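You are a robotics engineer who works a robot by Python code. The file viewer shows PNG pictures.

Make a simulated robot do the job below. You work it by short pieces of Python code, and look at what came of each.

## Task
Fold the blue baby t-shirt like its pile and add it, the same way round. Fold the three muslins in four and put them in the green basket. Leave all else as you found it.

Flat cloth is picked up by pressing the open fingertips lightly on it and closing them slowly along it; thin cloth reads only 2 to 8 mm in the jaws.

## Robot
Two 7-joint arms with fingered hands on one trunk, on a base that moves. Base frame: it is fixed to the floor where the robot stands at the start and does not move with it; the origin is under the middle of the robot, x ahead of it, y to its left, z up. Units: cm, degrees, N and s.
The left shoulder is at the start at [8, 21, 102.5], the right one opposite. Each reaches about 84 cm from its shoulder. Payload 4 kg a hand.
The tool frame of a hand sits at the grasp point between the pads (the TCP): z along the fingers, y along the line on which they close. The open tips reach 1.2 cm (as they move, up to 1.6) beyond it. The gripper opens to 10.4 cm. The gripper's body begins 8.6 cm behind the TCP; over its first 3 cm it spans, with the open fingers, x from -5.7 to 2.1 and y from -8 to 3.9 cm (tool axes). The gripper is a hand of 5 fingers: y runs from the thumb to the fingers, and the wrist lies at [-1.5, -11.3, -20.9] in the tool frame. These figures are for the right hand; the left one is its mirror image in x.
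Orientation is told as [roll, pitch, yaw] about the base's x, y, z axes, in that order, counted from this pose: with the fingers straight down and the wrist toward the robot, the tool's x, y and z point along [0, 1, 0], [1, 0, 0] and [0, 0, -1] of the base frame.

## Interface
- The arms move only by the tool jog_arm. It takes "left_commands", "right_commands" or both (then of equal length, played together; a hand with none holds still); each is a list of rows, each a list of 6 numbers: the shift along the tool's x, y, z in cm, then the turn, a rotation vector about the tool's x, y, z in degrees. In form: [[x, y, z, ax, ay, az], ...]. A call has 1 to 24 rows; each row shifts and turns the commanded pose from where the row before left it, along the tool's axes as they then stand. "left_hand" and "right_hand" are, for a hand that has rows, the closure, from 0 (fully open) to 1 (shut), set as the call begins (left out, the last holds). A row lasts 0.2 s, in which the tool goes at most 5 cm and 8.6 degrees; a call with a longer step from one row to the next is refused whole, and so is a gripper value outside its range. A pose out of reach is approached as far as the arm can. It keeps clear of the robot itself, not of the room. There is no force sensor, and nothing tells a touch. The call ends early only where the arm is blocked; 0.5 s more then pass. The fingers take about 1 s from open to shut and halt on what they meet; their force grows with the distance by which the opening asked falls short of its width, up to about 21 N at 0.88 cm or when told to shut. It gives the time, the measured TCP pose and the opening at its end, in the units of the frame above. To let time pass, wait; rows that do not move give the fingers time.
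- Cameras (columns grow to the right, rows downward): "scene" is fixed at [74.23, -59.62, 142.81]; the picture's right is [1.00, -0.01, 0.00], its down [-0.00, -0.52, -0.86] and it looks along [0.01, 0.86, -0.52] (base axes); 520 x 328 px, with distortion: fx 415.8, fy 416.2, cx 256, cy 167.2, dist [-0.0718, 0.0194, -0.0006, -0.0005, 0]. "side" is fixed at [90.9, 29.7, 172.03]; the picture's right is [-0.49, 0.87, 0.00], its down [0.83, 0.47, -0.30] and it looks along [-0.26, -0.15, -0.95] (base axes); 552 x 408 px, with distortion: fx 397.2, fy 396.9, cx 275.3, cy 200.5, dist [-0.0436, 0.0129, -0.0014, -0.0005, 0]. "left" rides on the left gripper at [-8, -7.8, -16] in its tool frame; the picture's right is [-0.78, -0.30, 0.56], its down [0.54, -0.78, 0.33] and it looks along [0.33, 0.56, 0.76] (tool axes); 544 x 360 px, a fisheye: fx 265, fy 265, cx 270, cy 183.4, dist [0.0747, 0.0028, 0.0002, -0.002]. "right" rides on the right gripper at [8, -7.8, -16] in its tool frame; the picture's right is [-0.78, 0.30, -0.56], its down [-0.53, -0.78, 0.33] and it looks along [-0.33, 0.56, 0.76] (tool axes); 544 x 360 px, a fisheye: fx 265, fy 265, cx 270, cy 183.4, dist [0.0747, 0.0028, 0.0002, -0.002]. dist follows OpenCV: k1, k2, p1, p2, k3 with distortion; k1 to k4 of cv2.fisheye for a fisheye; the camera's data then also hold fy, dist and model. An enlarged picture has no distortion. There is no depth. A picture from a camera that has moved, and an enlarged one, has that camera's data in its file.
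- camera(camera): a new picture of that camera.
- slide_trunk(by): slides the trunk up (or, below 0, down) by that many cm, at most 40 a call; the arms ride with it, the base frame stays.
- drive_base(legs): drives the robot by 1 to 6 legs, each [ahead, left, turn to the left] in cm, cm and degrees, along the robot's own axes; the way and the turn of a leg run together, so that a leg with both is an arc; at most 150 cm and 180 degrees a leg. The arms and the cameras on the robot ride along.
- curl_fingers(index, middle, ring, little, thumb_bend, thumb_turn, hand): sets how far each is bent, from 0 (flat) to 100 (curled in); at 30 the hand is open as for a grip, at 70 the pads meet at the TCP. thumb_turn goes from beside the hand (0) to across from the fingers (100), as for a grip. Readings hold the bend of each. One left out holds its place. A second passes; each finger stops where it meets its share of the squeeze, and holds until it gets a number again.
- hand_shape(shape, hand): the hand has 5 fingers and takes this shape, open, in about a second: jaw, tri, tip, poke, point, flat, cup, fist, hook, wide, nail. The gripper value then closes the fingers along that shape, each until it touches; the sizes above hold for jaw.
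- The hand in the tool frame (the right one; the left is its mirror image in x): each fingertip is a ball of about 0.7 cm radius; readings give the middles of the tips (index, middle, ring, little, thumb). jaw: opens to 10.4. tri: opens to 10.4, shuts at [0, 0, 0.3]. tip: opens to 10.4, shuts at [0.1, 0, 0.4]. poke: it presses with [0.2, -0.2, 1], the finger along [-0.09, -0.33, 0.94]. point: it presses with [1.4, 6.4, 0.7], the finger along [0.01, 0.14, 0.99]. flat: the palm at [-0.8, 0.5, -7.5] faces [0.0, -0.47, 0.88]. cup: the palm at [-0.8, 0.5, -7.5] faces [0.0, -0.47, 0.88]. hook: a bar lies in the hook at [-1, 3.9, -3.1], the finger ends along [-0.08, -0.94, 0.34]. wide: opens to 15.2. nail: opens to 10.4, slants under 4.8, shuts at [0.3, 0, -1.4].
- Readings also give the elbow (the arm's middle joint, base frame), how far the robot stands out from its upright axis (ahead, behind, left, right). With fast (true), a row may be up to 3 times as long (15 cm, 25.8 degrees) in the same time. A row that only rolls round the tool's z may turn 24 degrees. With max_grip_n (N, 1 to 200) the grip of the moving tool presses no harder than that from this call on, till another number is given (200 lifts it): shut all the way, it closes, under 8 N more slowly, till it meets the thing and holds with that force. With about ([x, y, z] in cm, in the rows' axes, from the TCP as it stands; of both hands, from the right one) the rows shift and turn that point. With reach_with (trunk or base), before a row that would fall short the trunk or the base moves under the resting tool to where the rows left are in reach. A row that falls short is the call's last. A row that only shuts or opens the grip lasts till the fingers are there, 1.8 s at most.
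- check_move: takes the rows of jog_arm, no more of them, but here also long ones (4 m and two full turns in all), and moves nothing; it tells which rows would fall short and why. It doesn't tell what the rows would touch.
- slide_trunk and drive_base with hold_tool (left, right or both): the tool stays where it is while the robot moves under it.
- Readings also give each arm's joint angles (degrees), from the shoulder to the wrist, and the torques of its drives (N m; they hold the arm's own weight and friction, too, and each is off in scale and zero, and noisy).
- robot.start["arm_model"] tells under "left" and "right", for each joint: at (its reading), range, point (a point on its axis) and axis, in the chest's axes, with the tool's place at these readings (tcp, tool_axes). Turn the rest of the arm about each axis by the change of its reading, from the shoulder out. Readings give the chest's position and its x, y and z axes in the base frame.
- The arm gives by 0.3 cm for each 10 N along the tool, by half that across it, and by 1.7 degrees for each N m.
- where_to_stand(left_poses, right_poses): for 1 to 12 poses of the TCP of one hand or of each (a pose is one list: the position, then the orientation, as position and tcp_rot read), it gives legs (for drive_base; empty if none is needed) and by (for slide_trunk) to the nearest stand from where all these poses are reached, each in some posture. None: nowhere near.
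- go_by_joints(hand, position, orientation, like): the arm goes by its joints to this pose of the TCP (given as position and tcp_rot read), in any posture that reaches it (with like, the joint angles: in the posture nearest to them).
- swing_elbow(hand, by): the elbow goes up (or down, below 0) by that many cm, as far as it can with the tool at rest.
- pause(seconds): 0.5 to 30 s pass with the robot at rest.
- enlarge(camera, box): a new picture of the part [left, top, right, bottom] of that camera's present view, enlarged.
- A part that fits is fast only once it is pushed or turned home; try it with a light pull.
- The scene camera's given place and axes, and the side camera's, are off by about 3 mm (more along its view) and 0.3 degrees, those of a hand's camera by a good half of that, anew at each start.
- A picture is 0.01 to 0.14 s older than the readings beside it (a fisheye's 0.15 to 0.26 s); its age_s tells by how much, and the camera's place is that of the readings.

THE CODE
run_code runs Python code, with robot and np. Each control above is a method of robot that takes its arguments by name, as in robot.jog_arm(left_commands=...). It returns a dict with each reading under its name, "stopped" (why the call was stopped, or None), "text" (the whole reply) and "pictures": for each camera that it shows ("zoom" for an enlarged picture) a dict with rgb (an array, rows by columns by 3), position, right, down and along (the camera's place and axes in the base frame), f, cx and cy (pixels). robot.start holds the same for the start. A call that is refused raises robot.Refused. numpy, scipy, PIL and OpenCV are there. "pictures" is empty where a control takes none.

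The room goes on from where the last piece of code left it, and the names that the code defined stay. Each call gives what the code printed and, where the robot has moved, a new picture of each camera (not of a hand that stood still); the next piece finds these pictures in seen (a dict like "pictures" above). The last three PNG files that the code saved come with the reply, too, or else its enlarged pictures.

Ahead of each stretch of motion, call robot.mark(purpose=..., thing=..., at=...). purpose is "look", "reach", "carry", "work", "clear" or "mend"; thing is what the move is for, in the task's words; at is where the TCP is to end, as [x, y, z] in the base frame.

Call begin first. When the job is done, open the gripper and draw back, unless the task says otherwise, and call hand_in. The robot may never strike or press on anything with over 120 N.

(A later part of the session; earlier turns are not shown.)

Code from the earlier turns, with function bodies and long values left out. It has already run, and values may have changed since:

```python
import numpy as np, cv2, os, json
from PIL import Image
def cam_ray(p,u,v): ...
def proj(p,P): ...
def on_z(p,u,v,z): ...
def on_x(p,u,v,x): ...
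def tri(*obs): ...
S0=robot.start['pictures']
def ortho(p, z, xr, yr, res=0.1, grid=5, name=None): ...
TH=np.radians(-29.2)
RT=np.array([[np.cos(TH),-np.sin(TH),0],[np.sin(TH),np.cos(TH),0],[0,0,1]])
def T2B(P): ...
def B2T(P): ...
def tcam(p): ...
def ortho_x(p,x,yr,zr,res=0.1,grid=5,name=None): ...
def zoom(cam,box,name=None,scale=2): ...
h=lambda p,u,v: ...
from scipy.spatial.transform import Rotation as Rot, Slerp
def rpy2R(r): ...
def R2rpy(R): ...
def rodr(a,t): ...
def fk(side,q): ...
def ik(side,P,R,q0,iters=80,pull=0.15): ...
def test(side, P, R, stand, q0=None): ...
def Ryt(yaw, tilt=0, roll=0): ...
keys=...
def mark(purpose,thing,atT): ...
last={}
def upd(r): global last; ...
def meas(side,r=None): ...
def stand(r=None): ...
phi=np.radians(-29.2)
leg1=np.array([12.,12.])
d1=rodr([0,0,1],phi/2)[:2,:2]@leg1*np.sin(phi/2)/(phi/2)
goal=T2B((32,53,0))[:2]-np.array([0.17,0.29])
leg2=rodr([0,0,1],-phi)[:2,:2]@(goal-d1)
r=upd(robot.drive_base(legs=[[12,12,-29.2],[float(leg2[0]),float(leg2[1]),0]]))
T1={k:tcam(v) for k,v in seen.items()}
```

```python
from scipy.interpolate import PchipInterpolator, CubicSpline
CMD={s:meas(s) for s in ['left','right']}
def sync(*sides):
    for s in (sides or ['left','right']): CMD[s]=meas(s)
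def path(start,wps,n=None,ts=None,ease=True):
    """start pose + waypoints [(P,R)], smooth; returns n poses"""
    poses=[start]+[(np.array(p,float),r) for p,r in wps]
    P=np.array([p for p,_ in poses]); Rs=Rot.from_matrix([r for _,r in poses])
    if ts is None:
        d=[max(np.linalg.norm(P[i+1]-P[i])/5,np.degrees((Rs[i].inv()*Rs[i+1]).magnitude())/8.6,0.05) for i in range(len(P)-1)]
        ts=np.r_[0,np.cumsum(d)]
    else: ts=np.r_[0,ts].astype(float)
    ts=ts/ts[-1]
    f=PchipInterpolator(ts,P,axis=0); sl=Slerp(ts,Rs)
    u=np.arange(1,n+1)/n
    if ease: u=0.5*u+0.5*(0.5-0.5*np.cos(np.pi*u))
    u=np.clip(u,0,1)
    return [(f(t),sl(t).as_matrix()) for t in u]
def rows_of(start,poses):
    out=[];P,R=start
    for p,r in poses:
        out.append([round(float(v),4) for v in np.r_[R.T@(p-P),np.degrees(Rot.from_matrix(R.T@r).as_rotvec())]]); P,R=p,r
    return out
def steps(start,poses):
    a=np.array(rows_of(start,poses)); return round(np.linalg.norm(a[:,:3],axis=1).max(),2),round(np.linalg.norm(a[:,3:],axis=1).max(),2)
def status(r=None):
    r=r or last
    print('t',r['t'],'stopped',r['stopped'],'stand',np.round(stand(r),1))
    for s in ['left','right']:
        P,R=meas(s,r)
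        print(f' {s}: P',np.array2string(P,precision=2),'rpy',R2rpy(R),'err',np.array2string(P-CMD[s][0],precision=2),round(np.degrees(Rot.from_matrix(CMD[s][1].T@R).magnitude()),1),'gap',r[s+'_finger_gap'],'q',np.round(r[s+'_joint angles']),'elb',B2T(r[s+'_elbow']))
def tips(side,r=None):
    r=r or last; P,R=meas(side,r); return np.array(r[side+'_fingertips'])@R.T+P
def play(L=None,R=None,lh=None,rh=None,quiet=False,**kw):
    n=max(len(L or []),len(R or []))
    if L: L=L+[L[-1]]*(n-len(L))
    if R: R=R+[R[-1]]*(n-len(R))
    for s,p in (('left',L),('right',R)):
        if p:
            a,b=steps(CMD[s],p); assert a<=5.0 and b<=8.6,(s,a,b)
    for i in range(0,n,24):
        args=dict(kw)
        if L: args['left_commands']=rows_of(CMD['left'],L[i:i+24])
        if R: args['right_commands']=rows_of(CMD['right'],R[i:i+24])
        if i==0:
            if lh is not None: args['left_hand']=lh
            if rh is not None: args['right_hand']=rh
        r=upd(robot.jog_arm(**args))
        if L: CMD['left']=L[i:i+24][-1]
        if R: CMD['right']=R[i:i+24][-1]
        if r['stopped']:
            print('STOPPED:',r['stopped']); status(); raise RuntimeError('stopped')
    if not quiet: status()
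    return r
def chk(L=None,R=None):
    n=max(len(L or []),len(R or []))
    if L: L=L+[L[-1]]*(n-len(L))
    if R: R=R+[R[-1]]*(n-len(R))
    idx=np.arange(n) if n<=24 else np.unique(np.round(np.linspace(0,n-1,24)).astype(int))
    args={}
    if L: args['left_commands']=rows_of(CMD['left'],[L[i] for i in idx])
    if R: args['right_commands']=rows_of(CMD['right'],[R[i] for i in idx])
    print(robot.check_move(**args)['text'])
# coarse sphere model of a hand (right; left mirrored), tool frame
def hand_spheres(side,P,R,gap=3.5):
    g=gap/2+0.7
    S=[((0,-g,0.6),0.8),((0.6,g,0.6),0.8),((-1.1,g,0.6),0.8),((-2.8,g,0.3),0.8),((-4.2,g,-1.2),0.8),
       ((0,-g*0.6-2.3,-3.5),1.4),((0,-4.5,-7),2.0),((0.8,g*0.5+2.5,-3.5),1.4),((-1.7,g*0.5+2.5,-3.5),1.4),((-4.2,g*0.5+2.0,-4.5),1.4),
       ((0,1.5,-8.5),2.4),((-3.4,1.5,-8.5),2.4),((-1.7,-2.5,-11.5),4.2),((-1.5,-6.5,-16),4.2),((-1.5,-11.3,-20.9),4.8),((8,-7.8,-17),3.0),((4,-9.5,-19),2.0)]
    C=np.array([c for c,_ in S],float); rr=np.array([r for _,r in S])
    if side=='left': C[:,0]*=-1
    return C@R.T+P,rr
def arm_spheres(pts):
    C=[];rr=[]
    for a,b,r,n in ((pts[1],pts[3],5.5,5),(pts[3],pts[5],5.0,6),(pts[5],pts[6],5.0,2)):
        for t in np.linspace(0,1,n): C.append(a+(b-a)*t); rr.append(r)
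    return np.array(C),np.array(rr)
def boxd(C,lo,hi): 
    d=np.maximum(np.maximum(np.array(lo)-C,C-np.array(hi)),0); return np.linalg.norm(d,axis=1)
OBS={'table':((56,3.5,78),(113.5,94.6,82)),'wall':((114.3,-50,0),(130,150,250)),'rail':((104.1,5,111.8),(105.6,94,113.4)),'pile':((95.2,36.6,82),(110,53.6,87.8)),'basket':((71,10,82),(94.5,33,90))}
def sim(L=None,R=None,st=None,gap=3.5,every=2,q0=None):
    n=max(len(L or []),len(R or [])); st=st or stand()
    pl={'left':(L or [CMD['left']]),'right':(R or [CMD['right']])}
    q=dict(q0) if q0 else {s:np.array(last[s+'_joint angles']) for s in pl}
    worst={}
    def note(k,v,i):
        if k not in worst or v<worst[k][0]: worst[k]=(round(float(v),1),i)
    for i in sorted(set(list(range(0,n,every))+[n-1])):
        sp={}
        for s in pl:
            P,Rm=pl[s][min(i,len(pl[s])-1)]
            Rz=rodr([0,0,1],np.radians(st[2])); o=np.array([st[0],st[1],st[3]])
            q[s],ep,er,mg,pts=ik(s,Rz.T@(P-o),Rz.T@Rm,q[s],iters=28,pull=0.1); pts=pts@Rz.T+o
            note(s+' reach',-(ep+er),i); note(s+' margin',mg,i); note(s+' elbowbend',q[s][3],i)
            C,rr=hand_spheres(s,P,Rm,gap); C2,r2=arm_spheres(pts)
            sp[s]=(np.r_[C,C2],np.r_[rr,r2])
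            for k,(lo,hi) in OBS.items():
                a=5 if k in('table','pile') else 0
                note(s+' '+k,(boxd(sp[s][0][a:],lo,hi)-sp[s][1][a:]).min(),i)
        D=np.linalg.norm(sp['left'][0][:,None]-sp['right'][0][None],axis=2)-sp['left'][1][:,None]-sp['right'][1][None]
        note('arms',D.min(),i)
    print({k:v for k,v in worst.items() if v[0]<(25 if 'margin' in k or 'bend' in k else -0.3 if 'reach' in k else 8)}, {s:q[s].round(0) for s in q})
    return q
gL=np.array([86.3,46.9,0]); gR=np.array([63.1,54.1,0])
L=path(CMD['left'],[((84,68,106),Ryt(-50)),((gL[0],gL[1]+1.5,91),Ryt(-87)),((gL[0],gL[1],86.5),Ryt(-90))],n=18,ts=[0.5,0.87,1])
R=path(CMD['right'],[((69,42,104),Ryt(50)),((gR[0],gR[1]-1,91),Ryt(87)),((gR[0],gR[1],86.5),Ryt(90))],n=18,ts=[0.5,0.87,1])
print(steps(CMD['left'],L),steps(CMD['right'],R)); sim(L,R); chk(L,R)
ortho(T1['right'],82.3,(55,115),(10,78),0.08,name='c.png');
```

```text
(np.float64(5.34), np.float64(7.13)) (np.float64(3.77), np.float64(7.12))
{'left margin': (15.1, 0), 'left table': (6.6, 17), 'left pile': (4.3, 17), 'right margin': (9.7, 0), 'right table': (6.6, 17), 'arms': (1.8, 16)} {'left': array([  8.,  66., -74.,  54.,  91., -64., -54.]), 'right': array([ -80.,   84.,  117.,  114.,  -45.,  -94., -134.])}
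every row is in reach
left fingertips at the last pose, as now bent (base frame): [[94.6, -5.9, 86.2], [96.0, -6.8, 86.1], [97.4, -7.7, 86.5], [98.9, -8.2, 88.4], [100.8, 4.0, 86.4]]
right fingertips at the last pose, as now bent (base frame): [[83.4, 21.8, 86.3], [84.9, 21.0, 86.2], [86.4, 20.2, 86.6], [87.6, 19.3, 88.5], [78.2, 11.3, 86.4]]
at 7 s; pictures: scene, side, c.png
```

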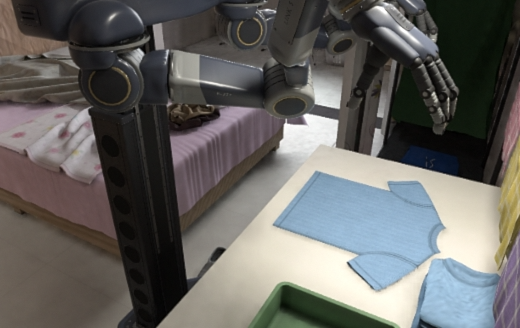

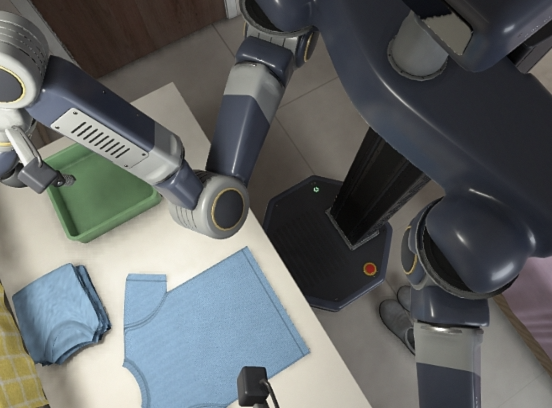

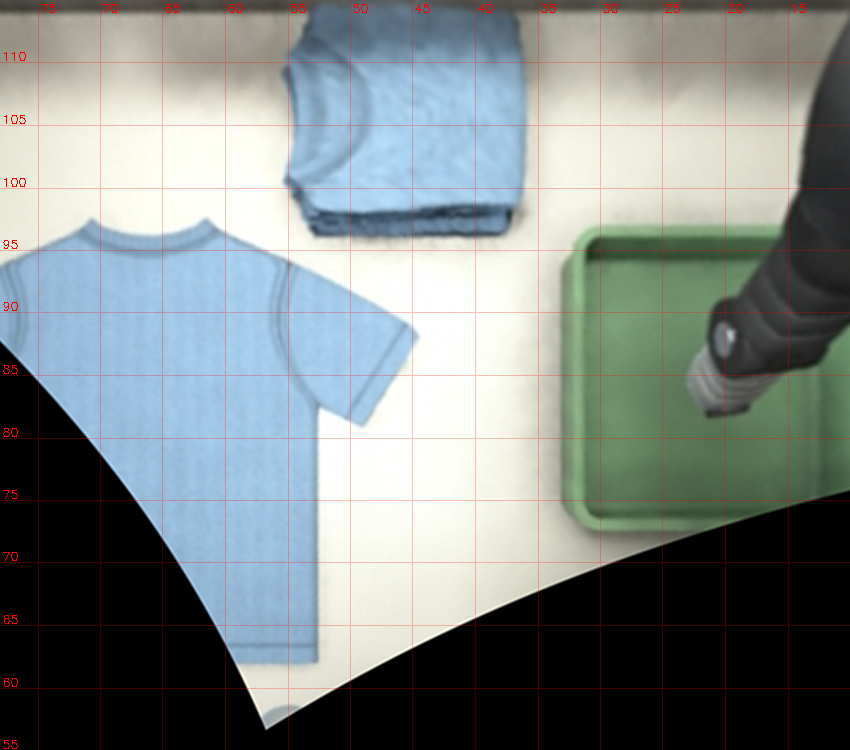

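```python
OFF=np.array([0.75,0.6,0])
def cams(pics):
    out={}
    for k,v in pics.items():
        q=tcam(v)
        if np.linalg.norm(np.array(v['position'])-S0['side']['position'])<0.5 or np.linalg.norm(np.array(v['position'])-S0['scene']['position'])<0.5: q['position']=q['position']+OFF
        out[k]=q
    return out
def zoom(cam,box,name=None,scale=2):
    z=robot.enlarge(camera=cam,box=[int(round(b)) for b in box])['pictures']['zoom']
    if name:
        im=Image.fromarray(z['rgb']); im.resize((int(im.width*scale),int(im.height*scale)),Image.LANCZOS).save(name)
    return cams({'z':z})['z']
st=stand()
qn=np.array([42,42,-88,114,62,-75,-26.])
for P,yaw,t in [((63.6,54.5,90),90,0),((63.6,54.5,83.5),90,0),((63.6,63,84.5),90,-45),((63.6,77,83.5),90,0),((63.6,68.5,84.5),90,35),((94,60,83.5),35,0),((63,60,85),35,30)]:
    q,ep,er,mg,pts=test('right',P,Ryt(yaw,t),st,qn); print(P,yaw,t,q.round(0),round(ep,1),round(er,1),round(mg),pts[3].round(0))
qt=test('right',(63.6,53.5,92),Ryt(90),st,qn)[0]; qc=np.array(last['right_joint angles'])
for u in np.linspace(0,1,9):
    p,r_,pts,_=fk('right',qc+(qt-qc)*u); o=np.array([st[0],st[1],st[3]]); print(round(u,2),p+o,R2rpy(r_),pts[3]+o)
```

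```text
(63.6, 54.5, 90) 90 0 [ 40.  50. -88. 116.  66. -73. -20.] 0.0 0.0 31 [ 57.  16. 101.]
(63.6, 54.5, 83.5) 90 0 [ 47.  38. -95. 110.  57. -71. -31.] 0.0 0.0 37 [52. 18. 96.]
(63.6, 63, 84.5) 90 -45 [-20.  75. -97.  70.  79. -87.   3.] 0.0 0.0 28 [ 68.  40. 113.]
(63.6, 77, 83.5) 90 0 [-14.  50. -71.  77.  52. -59.  -9.] 0.0 0.0 56 [ 63.  36. 100.]
(63.6, 68.5, 84.5) 90 35 [ 44.  15. -88.  94.  77. -49. -67.] 0.0 0.0 53 [45. 25. 91.]
(94, 60, 83.5) 35 0 [  1.  57. -61.  53.  40. -54.  11.] 0.0 0.0 51 [ 65.  30. 103.]
(63, 60, 85) 35 30 [  31.   46. -137.  117.  -39.  -74.   92.] 0.0 0.0 10 [ 59.  20. 100.]
0.0 [ 85.4  38.5 120.7] [ 0.1 -0.4  0.1] [ 64.1  50.3 116.5]
0.12 [ 88.4  36.2 126.2] [-10.2 -17.2   3.9] [ 66.7  45.6 114.2]
0.25 [ 90.   37.1 130. ] [-24.8 -27.6  15.8] [ 68.2  40.4 112.1]
0.38 [ 90.7  40.6 130.2] [-40.2 -28.6  32.9] [ 68.6  35.2 110.1]
0.5 [ 90.5  45.1 125.9] [-49.1 -21.6  48.8] [ 68.   30.  108.4]
0.62 [ 88.5  49.2 117.7] [-48.2 -11.2  61.5] [ 66.4  25.3 106.7]
0.75 [ 83.5  51.8 107.4] [-38.2  -2.3  72.6] [ 64.   21.1 105.3]
0.88 [75.  52.9 98. ] [-21.2   1.8  82.6] [ 61.   17.6 103.9]
1.0 [63.6 53.4 92. ] [ 0.   0.  89.9] [ 57.6  14.9 102.6]
at 7 s; pictures: none, as the robot has not moved
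```

```python
def gobj(side,P,R,like):
    r=upd(robot.go_by_joints(hand=side,position=[float(v) for v in T2B(P)],orientation=[float(v) for v in R2rpy(RT@R)],like=[float(v) for v in like]))
    CMD[side]=(np.array(P,float),R); status(); return r
gL=np.array([86.7,47.5,0]); gR=np.array([63.6,54.6,0])
mark('reach','blue baby t-shirt',(gR[0],gR[1],92))
gobj('right',(gR[0],gR[1]-1,92),Ryt(90),qt)
L=path(CMD['left'],[((84,68,106),Ryt(-50)),((gL[0],gL[1]+1.5,91),Ryt(-87)),((gL[0],gL[1],85.5),Ryt(-90))],n=20,ts=[0.48,0.86,1])
R=path(CMD['right'],[((gR[0],gR[1],85.5),Ryt(90))],n=20)
sim(L,R)
mark('reach','blue baby t-shirt',(gL[0],gL[1],85.5))
play(L,R,lh=0.66,rh=0.66)
print(tips('left'),tips('right'),last['left_fingertips'],last['left_joint torques'],last['right_joint torques'],sep='\n')
```

```text
t 11.4 stopped None stand [ 32.3  52.9   0.1 120.1]
 left: P [ 77.46  81.62 118.32] rpy [-0.1  0.1  0.1] err [-0.33 -0.25 -0.01] 0.1 gap 10.38 q [  54.   84.  -36.  104.   68. -115.   31.] elb [ 56.4  98.6 115.5]
 right: P [63.61 53.67 92.13] rpy [-0.1  0.1 89.9] err [0.01 0.07 0.13] 0.2 gap 10.35 q [ 39.  53. -85. 118.  69. -74. -19.] elb [ 57.1  15.4 102. ]
{'left margin': (15.1, 0), 'left table': (5.6, 19), 'left pile': (3.4, 19), 'right table': (5.6, 19), 'arms': (7.6, 19)} {'left': array([  8.,  65., -73.,  51.,  91., -64., -58.]), 'right': array([ 42.,  47., -96., 111.,  62., -66., -24.])}
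t 16.5 stopped None stand [ 32.4  52.9   0.1 120.2]
 left: P [86.4  47.55 85.68] rpy [  0.    0.1 -89.6] err [-0.3   0.05  0.18] 0.4 gap 3.53 q [  7.  61. -64.  54.  82. -69. -56.] elb [ 65.2  78.9 104.5]
 right: P [63.58 54.69 85.37] rpy [-0.1  0.  89.9] err [-0.02  0.09 -0.13] 0.1 gap 3.6 q [ 42.  46. -95. 112.  61. -67. -25.] elb [54.8 16.2 99.3]
[[85.9 45.  85.4]
 [87.5 45.1 85.3]
 [89.1 45.  85.6]
 [90.7 44.9 86.9]
 [86.4 50.1 85.4]]
[[63.  57.2 84.9]
 [64.6 57.2 85. ]
 [66.3 57.1 85.4]
 [67.9 57.4 86.6]
 [63.5 52.1 85.1]]
[[-0.51, 2.55, 0.31], [1.07, 2.5, 0.34], [2.66, 2.56, 0.06], [4.26, 2.64, -1.24], [0.0, -2.53, 0.33]]
[1.07, 13.77, 4.71, 4.12, 0.37, 0.67, 0.07]
[-0.36, 4.75, 3.1, 3.32, 0.21, 0.75, 0.09]
at 17 s; pictures: scene, right, left, side
```

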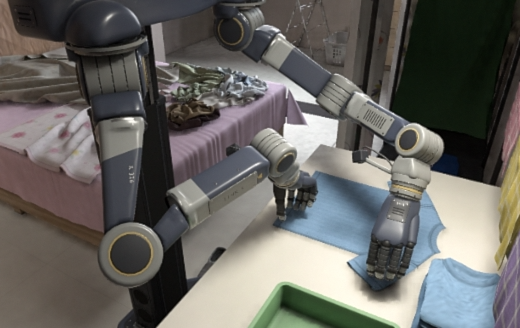

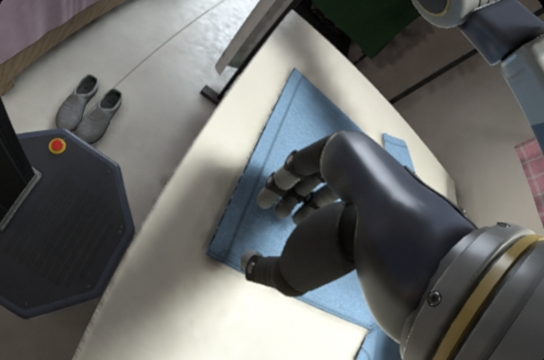

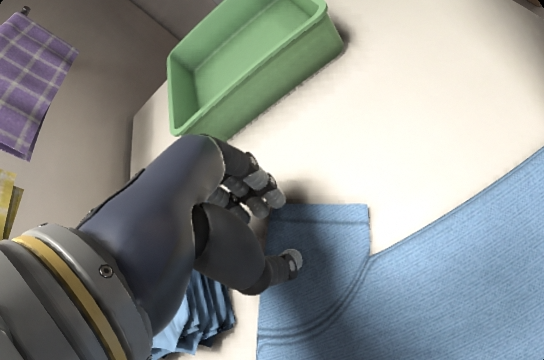

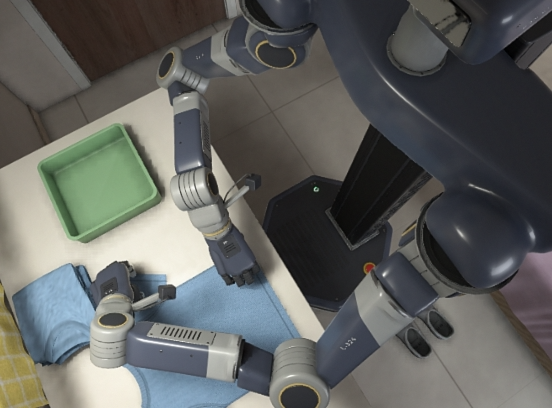

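```python
def omark(p,z,xr,yr,res,pts=(),grid=2):
    im=ortho(p,z,xr,yr,res,grid)
    for P in pts:
        cv2.circle(im,(int((yr[1]-P[1])/res),int((xr[1]-P[0])/res)),int(0.7/res),(255,255,0),1)
    return im
def hcat(ims,name):
    H=max(i.shape[0] for i in ims)
    Image.fromarray(np.concatenate([np.pad(i,((0,H-i.shape[0]),(0,4),(0,0))) for i in ims],1)).save(name)
C=cams(seen)
hcat([omark(C['left'],82.35,(76,96),(40,60),0.035,tips('left')),omark(C['right'],82.35,(54,74),(44,64),0.035,tips('right'))],'a.png')
hcat([omark(C['side'],82.35,(55,100),(40,85),0.08,list(tips('left'))+list(tips('right')),5),omark(C['scene'],82.35,(55,100),(40,85),0.08,list(tips('left'))+list(tips('right')),5)],'b.png')
z=zoom('scene',[260,170,420,300]); im=z['rgb'].copy()
im=cv2.resize(im,None,fx=2,fy=2,interpolation=cv2.INTER_CUBIC)
for uv in proj(z,np.r_[tips('left'),tips('right')]): cv2.circle(im,(int(uv[0]*2),int(uv[1]*2)),4,(255,0,0),-1)
Image.fromarray(im).save('c.png')
```

```text
at 17 s; pictures: a.png, b.png, c.png
```

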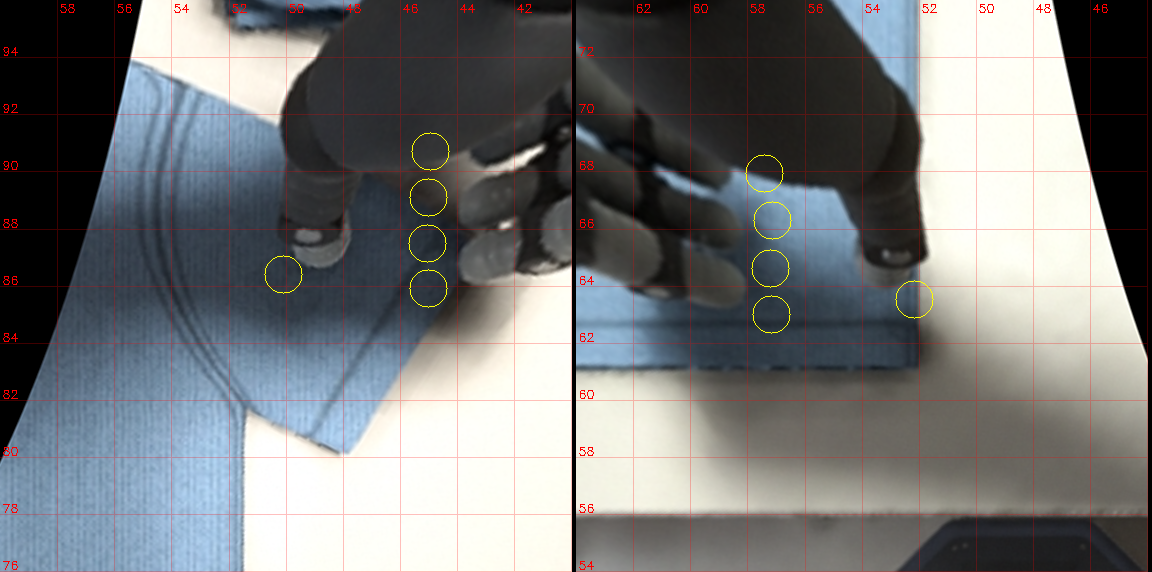

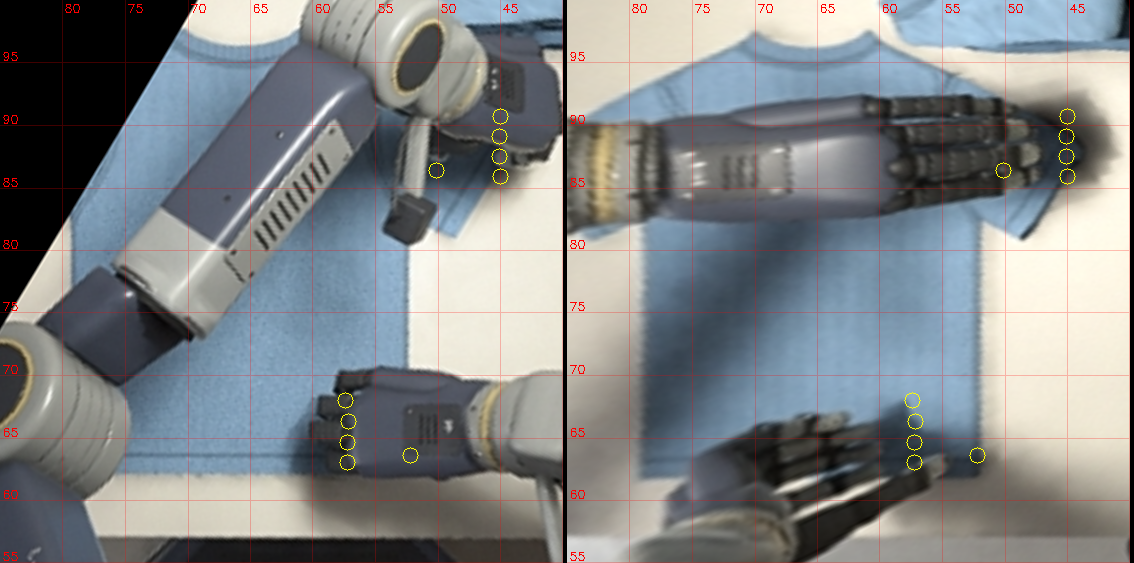

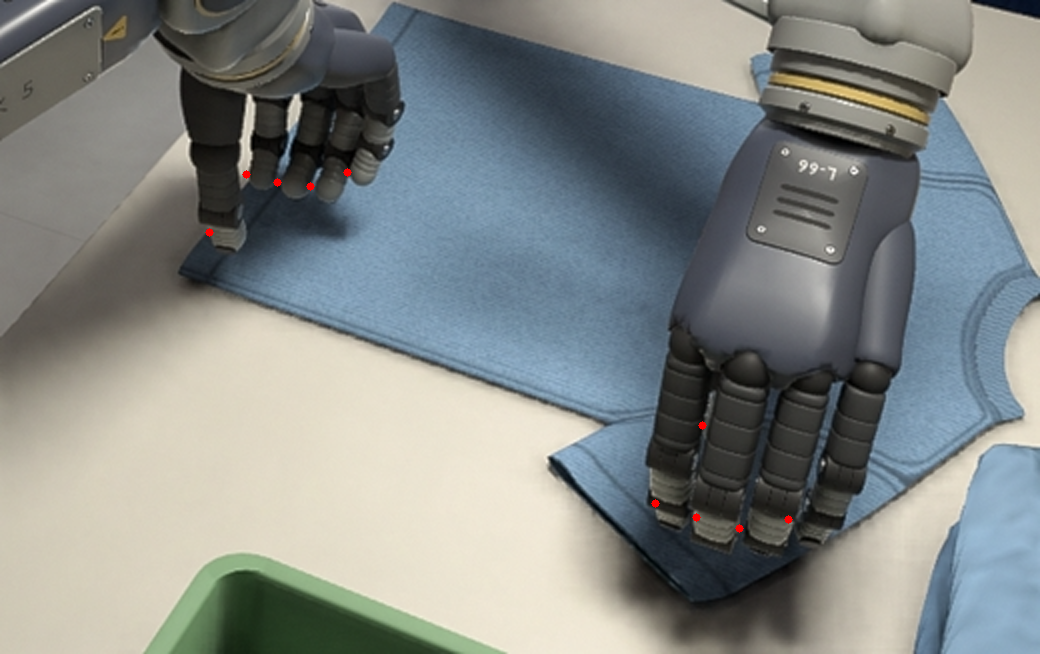

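```python
OFF=np.zeros(3); sync()
gL=np.array([85.9,46.7,82.95]); gR=np.array([62.9,54.0,82.95])
L=path(CMD['left'],[(gL+[0,0,1.0],Ryt(-90)),(gL,Ryt(-90))],n=4,ts=[0.5,1])
R=path(CMD['right'],[(gR+[0,0,1.0],Ryt(90)),(gR,Ryt(90))],n=4,ts=[0.5,1])
mark('reach','blue baby t-shirt',gL)
play(L,R)
def info():
    for s in ['left','right']: print(s,'tips',np.array2string(tips(s)[[0,1,2,4]],precision=2).replace('\n',''),'bend',last[s+'_bend'],'tq',last[s+'_joint torques'])
info()
def hz(side,name,w=60,c=None,scale=2):
    p=tcam(robot.camera(camera=side)['pictures'][side]); P=meas(side)[0] if c is None else c
    u,v=proj(p,P)[0]; return zoom(side,[max(u-w,0),max(v-w,0),min(u+w,544),min(v+w,360)],name,scale)
def hz2(name,w=60):
    a=hz('left',None,w);b=hz('right',None,w); hcat([a['rgb'],b['rgb']],name); return a,b
hz2('a.png');
```

```text
t 17.8 stopped None stand [ 32.1  52.8   0.1 120.1]
 left: P [85.8  46.39 83.24] rpy [  0.1  -0.2 -90.1] err [-0.1  -0.31  0.29] 0.2 gap 3.55 q [  5.  59. -64.  51.  81. -66. -58.] elb [ 65.   77.9 103.8]
 right: P [62.92 54.08 83.34] rpy [ 0.1 -0.4 90.1] err [0.02 0.08 0.39] 0.4 gap 3.54 q [  47.   43. -101.  111.   60.  -64.  -28.] elb [53.  15.4 98.6]
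left tips [[85.29 43.84 82.94] [86.86 43.95 82.96] [88.46 43.83 83.19] [85.81 48.98 82.96]] bend [56.0, 57.0, 56.0, 56.0, 55.0, 100.0] tq [0.44, 11.59, 2.9, 2.27, -0.31, 0.27, -0.03]
right tips [[62.3  56.46 82.91] [64.02 56.47 82.99] [65.63 56.52 83.41] [62.88 51.54 83.03]] bend [57.0, 57.0, 56.0, 56.0, 56.0, 100.0] tq [-0.72, 5.17, 2.18, 2.31, -0.08, 0.01, -0.05]
at 18 s; pictures: scene, right, left, side, a.png
```

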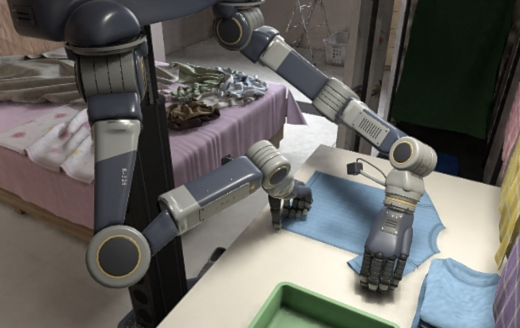

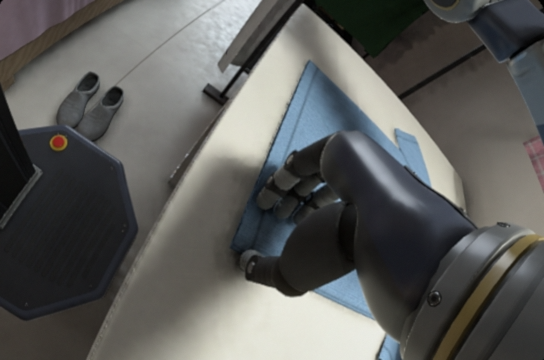

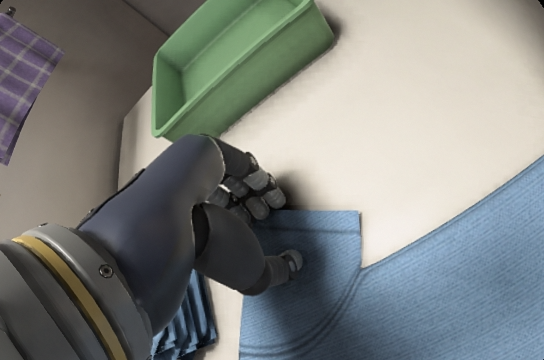

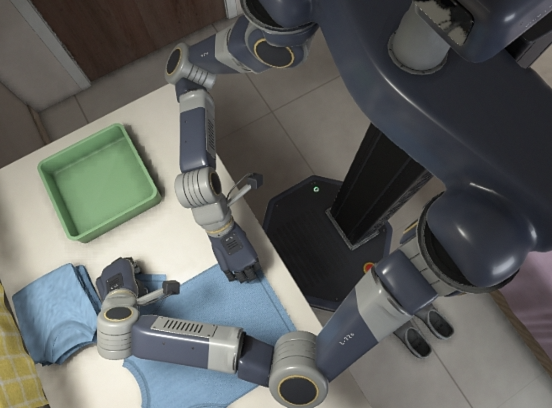

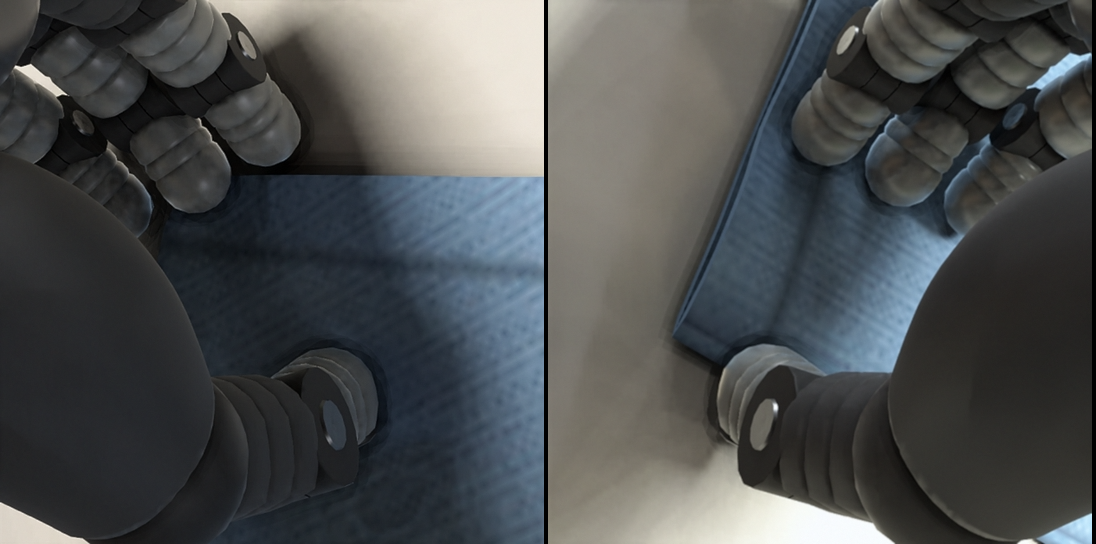

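```python
mark('work','blue baby t-shirt',gL+[0,1.2,0])
L=path(CMD['left'],[(gL+[0,1.2,0],Ryt(-90))],n=5,ease=False); R=path(CMD['right'],[(gR+[0,1.2,0],Ryt(90))],n=5,ease=False)
play(L,R,lh=1,rh=1,max_grip_n=7)
info(); hz2('a.png'); zoom('scene',[260,170,420,300],'b.png');
```

```text
t 19.3 stopped None stand [ 32.1  52.9   0.2 120.1]
 left: P [85.83 47.77 83.32] rpy [  0.1   0.  -90. ] err [-0.07 -0.13  0.37] 0.1 gap 0.0 q [  7.  58. -64.  52.  81. -67. -59.] elb [ 64.6  78.8 104. ]
 right: P [62.86 55.03 83.41] rpy [ 0.1 -0.3 89.9] err [-0.04 -0.17  0.46] 0.3 gap 0.0 q [ 44.  43. -99. 110.  59. -64. -26.] elb [53.7 16.2 98.6]
left tips [[85.14 47.49 82.9 ] [86.98 47.27 82.88] [88.65 47.39 83.28] [85.81 48.8  82.92]] bend [70.0, 70.0, 71.0, 71.0, 70.0, 100.0] tq [0.55, 10.43, 2.52, 2.46, -0.27, 0.36, -0.01]
right tips [[62.29 55.69 82.9 ] [63.98 55.79 83.06] [65.62 55.32 83.25] [62.9  53.96 83.03]] bend [69.0, 70.0, 71.0, 71.0, 69.0, 100.0] tq [-0.78, 4.22, 1.99, 2.62, -0.08, -0.39, 0.02]
at 20 s; pictures: scene, right, left, side, a.png, b.png
```

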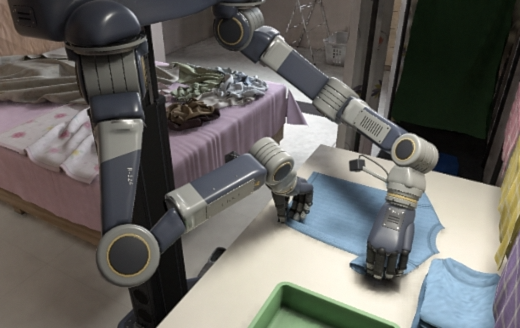

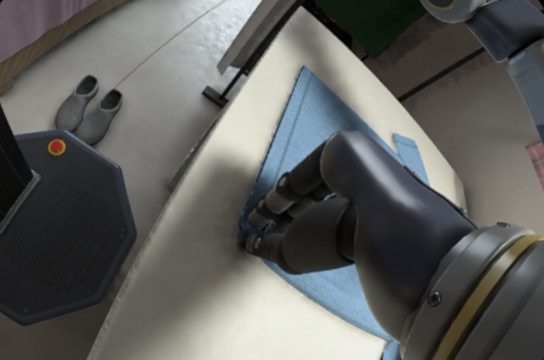

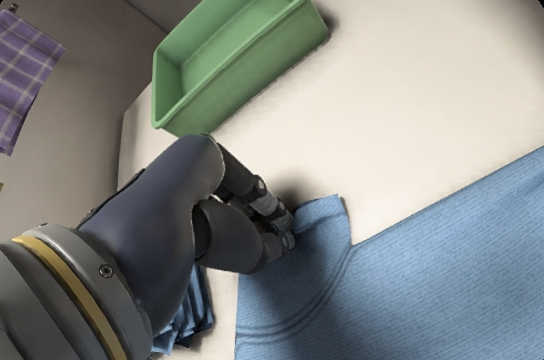

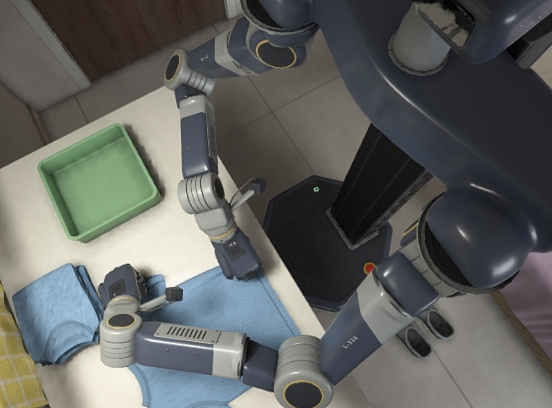

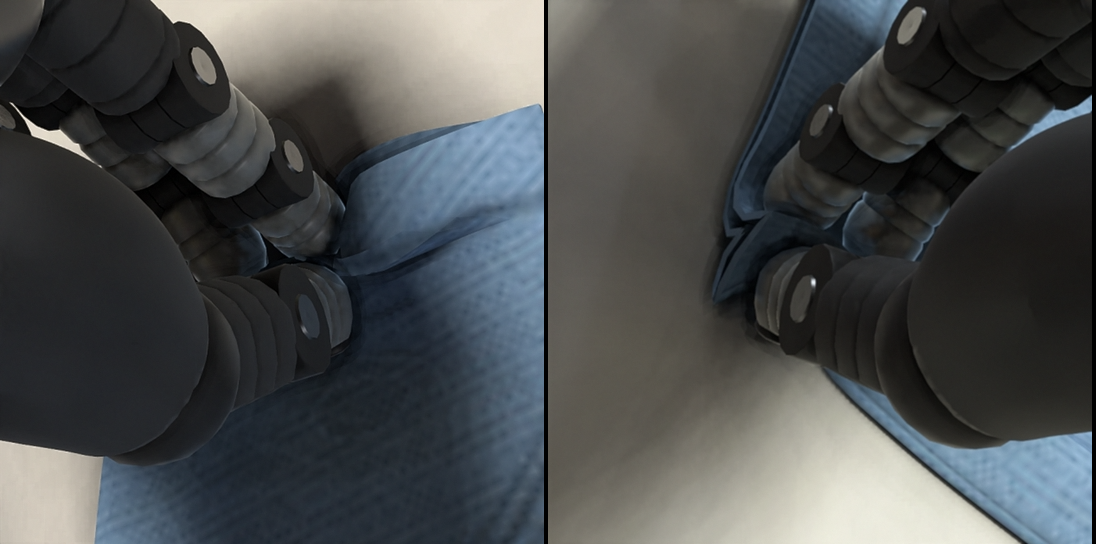

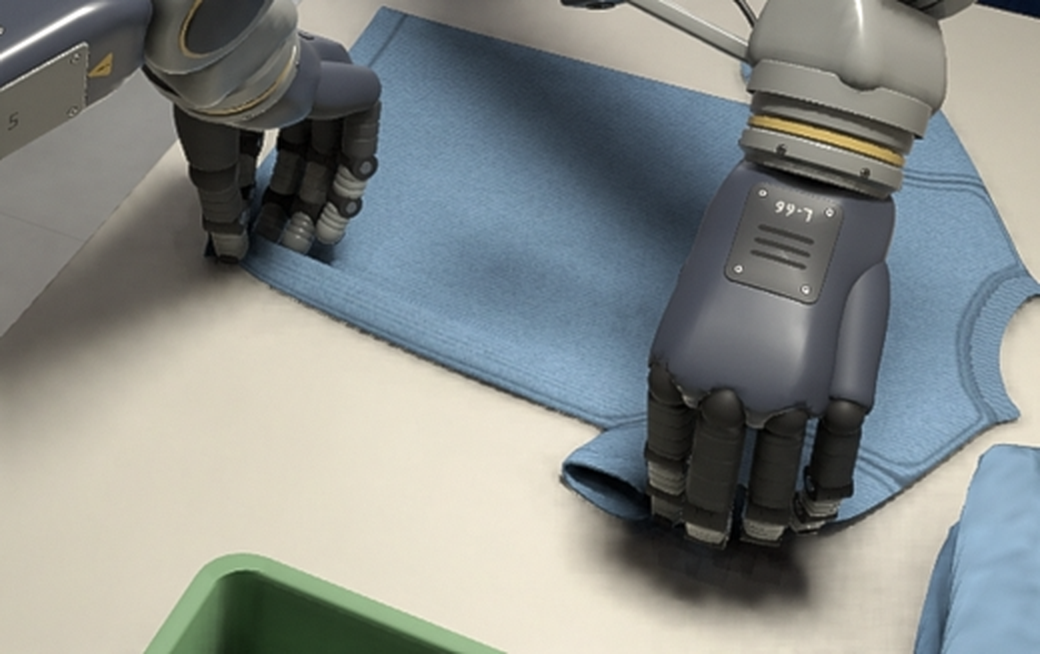

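```python
def maps(name,xr=(55,102),yr=(40,92),res=0.09,z=82.4,which=('side','scene'),grid=2):
    ims=[]
    for k in which:
        p=cams(robot.camera(camera=k)['pictures'])[k]; ims.append(ortho(p,z,xr,yr,res,grid))
    hcat(ims,name)
maps('a.png',grid=5)
def arc(P0,P1,H,R0_,R1_,n,u0=0,u1=1,rot=(0,1)):
    out=[];sl=Slerp([0,1],Rot.from_matrix([R0_,R1_])); P0=np.array(P0,float);P1=np.array(P1,float)
    for u in u0+(u1-u0)*np.arange(1,n+1)/n:
        s=0.5*u+0.5*(0.5-0.5*np.cos(np.pi*u))
        P=P0+(P1-P0)*s; P[2]+=H*np.sin(np.pi*u)
        out.append((P,sl(np.clip((u-rot[0])/(rot[1]-rot[0]),0,1)).as_matrix()))
    return out
sL,sR=CMD['left'],CMD['right']
eL=(np.array([85.9,68.3,84.6]),Ryt(-90,35)); eR=(np.array([62.9,60.8,84.6]),Ryt(90,-45))
L=arc(sL[0],eL[0],7.0,sL[1],eL[1],14,rot=(0.1,0.9)); R=arc(sR[0],eR[0],2.4,sR[1],eR[1],14,rot=(0.1,0.9))
sim(L,R,gap=0); chk(L,R)
```

```text
{'left margin': (23.1, 13), 'left table': (2.5, 13), 'left pile': (3.9, 0), 'right margin': (24.8, 12), 'right table': (1.7, 13)} {'left': array([  33.,   51.,  -51.,   35.,  109.,  -92., -104.]), 'right': array([-16.,  74., -96.,  75.,  76., -88.,   3.])}
every row is in reach
left fingertips at the last pose, as now bent (base frame): [[107.6, 17.4, 84.4], [109.1, 16.6, 84.4], [110.8, 16.1, 84.4], [112.4, 15.9, 85.6], [108.6, 18.0, 83.7]]
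right fingertips at the last pose, as now bent (base frame): [[84.0, 22.6, 84.0], [85.5, 21.8, 84.2], [86.8, 20.9, 84.6], [88.7, 21.0, 85.5], [84.0, 21.4, 85.1]]
at 20 s; pictures: scene, side, a.png
```

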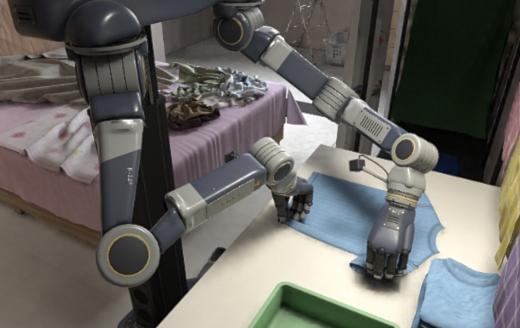

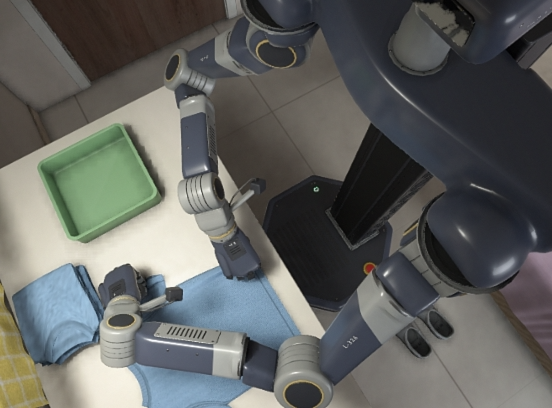

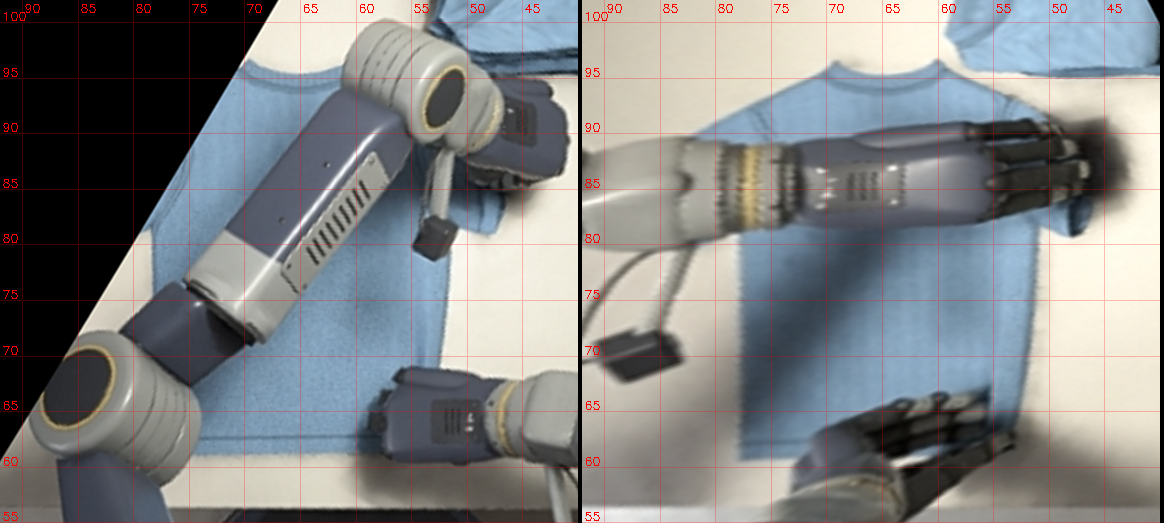

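```python
eL=(np.array([85.9,67.9,84.6]),Ryt(-90,35)); eR=(np.array([62.9,60.6,84.6]),Ryt(90,-40))
L=arc(sL[0],eL[0],7.0,sL[1],eL[1],14,rot=(0.1,0.9)); R=arc(sR[0],eR[0],2.4,sR[1],eR[1],14,rot=(0.1,0.9))
mark('work','blue baby t-shirt',eL[0])
play(L[:7],R[:7],lh=1,rh=1,max_grip_n=18)
info(); hz2('a.png',90); zoom('scene',[260,160,440,300],'b.png');
```

```text
t 22.4 stopped None stand [ 32.3  53.    0.2 120. ]
 left: P [85.94 57.78 90.62] rpy [  0.2 -17.2 -90.2] err [ 0.04 -0.12 -0.16] 0.4 gap 0.0 q [ 28.  54. -55.  64.  93. -79. -71.] elb [ 60.   86.1 101.7]
 right: P [62.96 57.77 86.33] rpy [ 0.2 20.  90.2] err [ 0.06 -0.13  0.15] 0.2 gap 0.0 q [ 12.  55. -84. 103.  58. -85.  -4.] elb [ 63.8  25.2 102.9]
left tips [[85.34 57.26 90.27] [87.05 57.37 90.37] [88.66 57.77 90.55] [86.12 58.18 90.15]] bend [68.0, 71.0, 72.0, 72.0, 70.0, 100.0] tq [0.77, 12.63, 4.6, 4.52, 0.74, 0.64, 0.06]
right tips [[62.14 57.56 86.14] [64.05 58.27 85.44] [65.65 57.75 86.15] [63.36 57.29 86.26]] bend [71.0, 67.0, 72.0, 72.0, 70.0, 100.0] tq [-0.81, 6.97, 3.43, 2.93, 0.02, 0.43, 0.05]
at 23 s; pictures: scene, right, left, side, a.png, b.png
```

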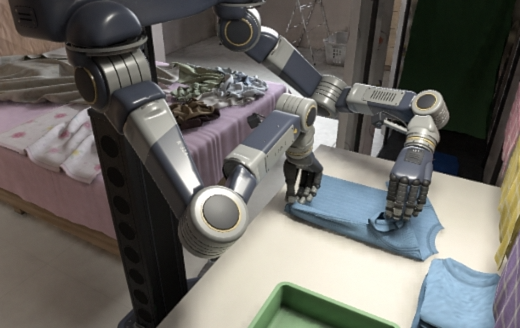

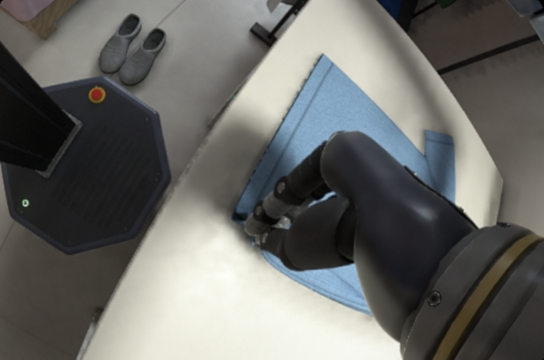

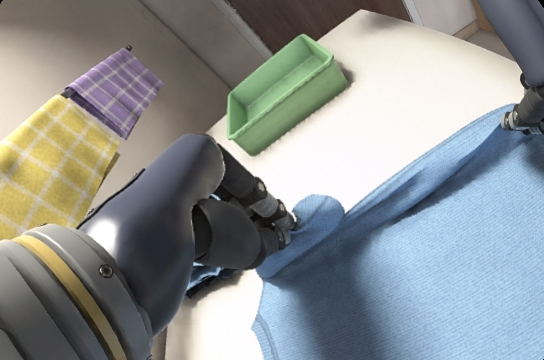

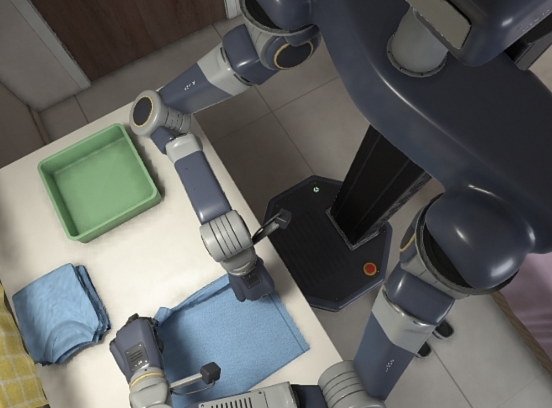

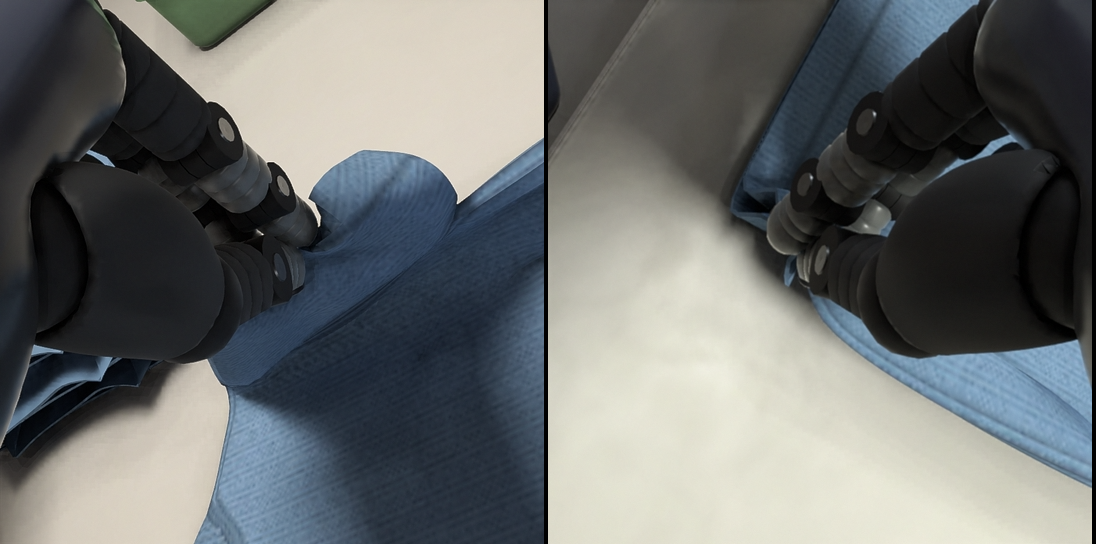

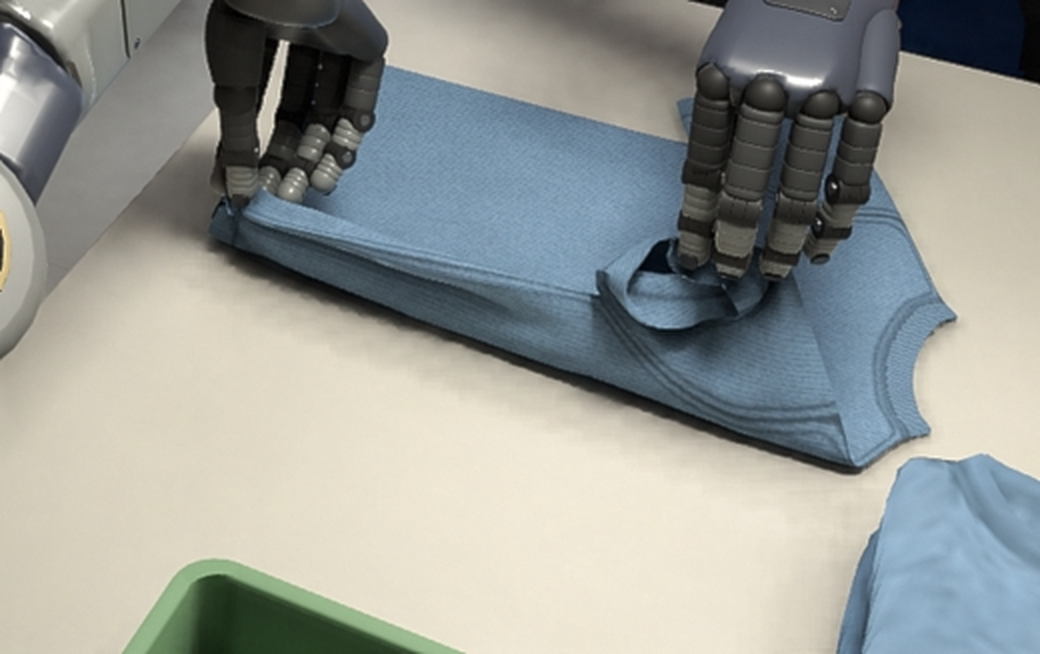

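```python
eL=(np.array([85.9,68.2,84.6]),Ryt(-90,42)); eR=(np.array([62.9,60.9,84.4]),Ryt(90,-42))
L=path(CMD['left'],[((85.9,64,88.7),Ryt(-90,32)),eL],n=7,ts=[0.5,1]); R=path(CMD['right'],[((62.9,59.8,85.7),Ryt(90,-34)),eR],n=7,ts=[0.5,1])
sim(L,R,gap=0)
play(L,R)
info(); hz2('a.png',90); zoom('scene',[260,160,440,300],'b.png'); maps('c.png',grid=5)
```

```text
{'left margin': (18.8, 6), 'left table': (2.0, 6), 'right table': (1.7, 6)} {'left': array([  30.,   51.,  -46.,   28.,  113.,  -96., -109.]), 'right': array([-14.,  71., -93.,  78.,  73., -88.,   4.])}
t 25.1 stopped None stand [ 32.3  53.    0.1 120. ]
 left: P [86.08 68.1  84.48] rpy [  0.1 -41.9 -90.5] err [ 0.18 -0.1  -0.12] 0.5 gap 0.0 q [  30.   51.  -44.   28.  110.  -96. -109.] elb [ 58.6  86.3 100. ]
 right: P [62.87 60.82 84.48] rpy [ 0.2 41.7 90.2] err [-0.03 -0.08  0.08] 0.3 gap 0.0 q [-13.  63. -84.  79.  62. -96.   1.] elb [ 66.4  36.2 106.3]
left tips [[85.47 67.48 84.38] [87.18 67.61 84.43] [88.8  68.04 84.41] [86.25 68.26 83.89]] bend [69.0, 71.0, 72.0, 72.0, 70.0, 100.0] tq [0.7, 13.65, 3.21, 4.91, 0.96, -0.24, 0.0]
right tips [[62.05 60.56 84.38] [64.   60.96 83.39] [65.56 60.74 84.32] [63.23 60.44 84.48]] bend [71.0, 66.0, 72.0, 72.0, 70.0, 100.0] tq [-0.39, 10.07, 3.7, 2.55, 0.06, -0.32, 0.02]
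at 25 s; pictures: scene, right, left, side, a.png, b.png, c.png
```

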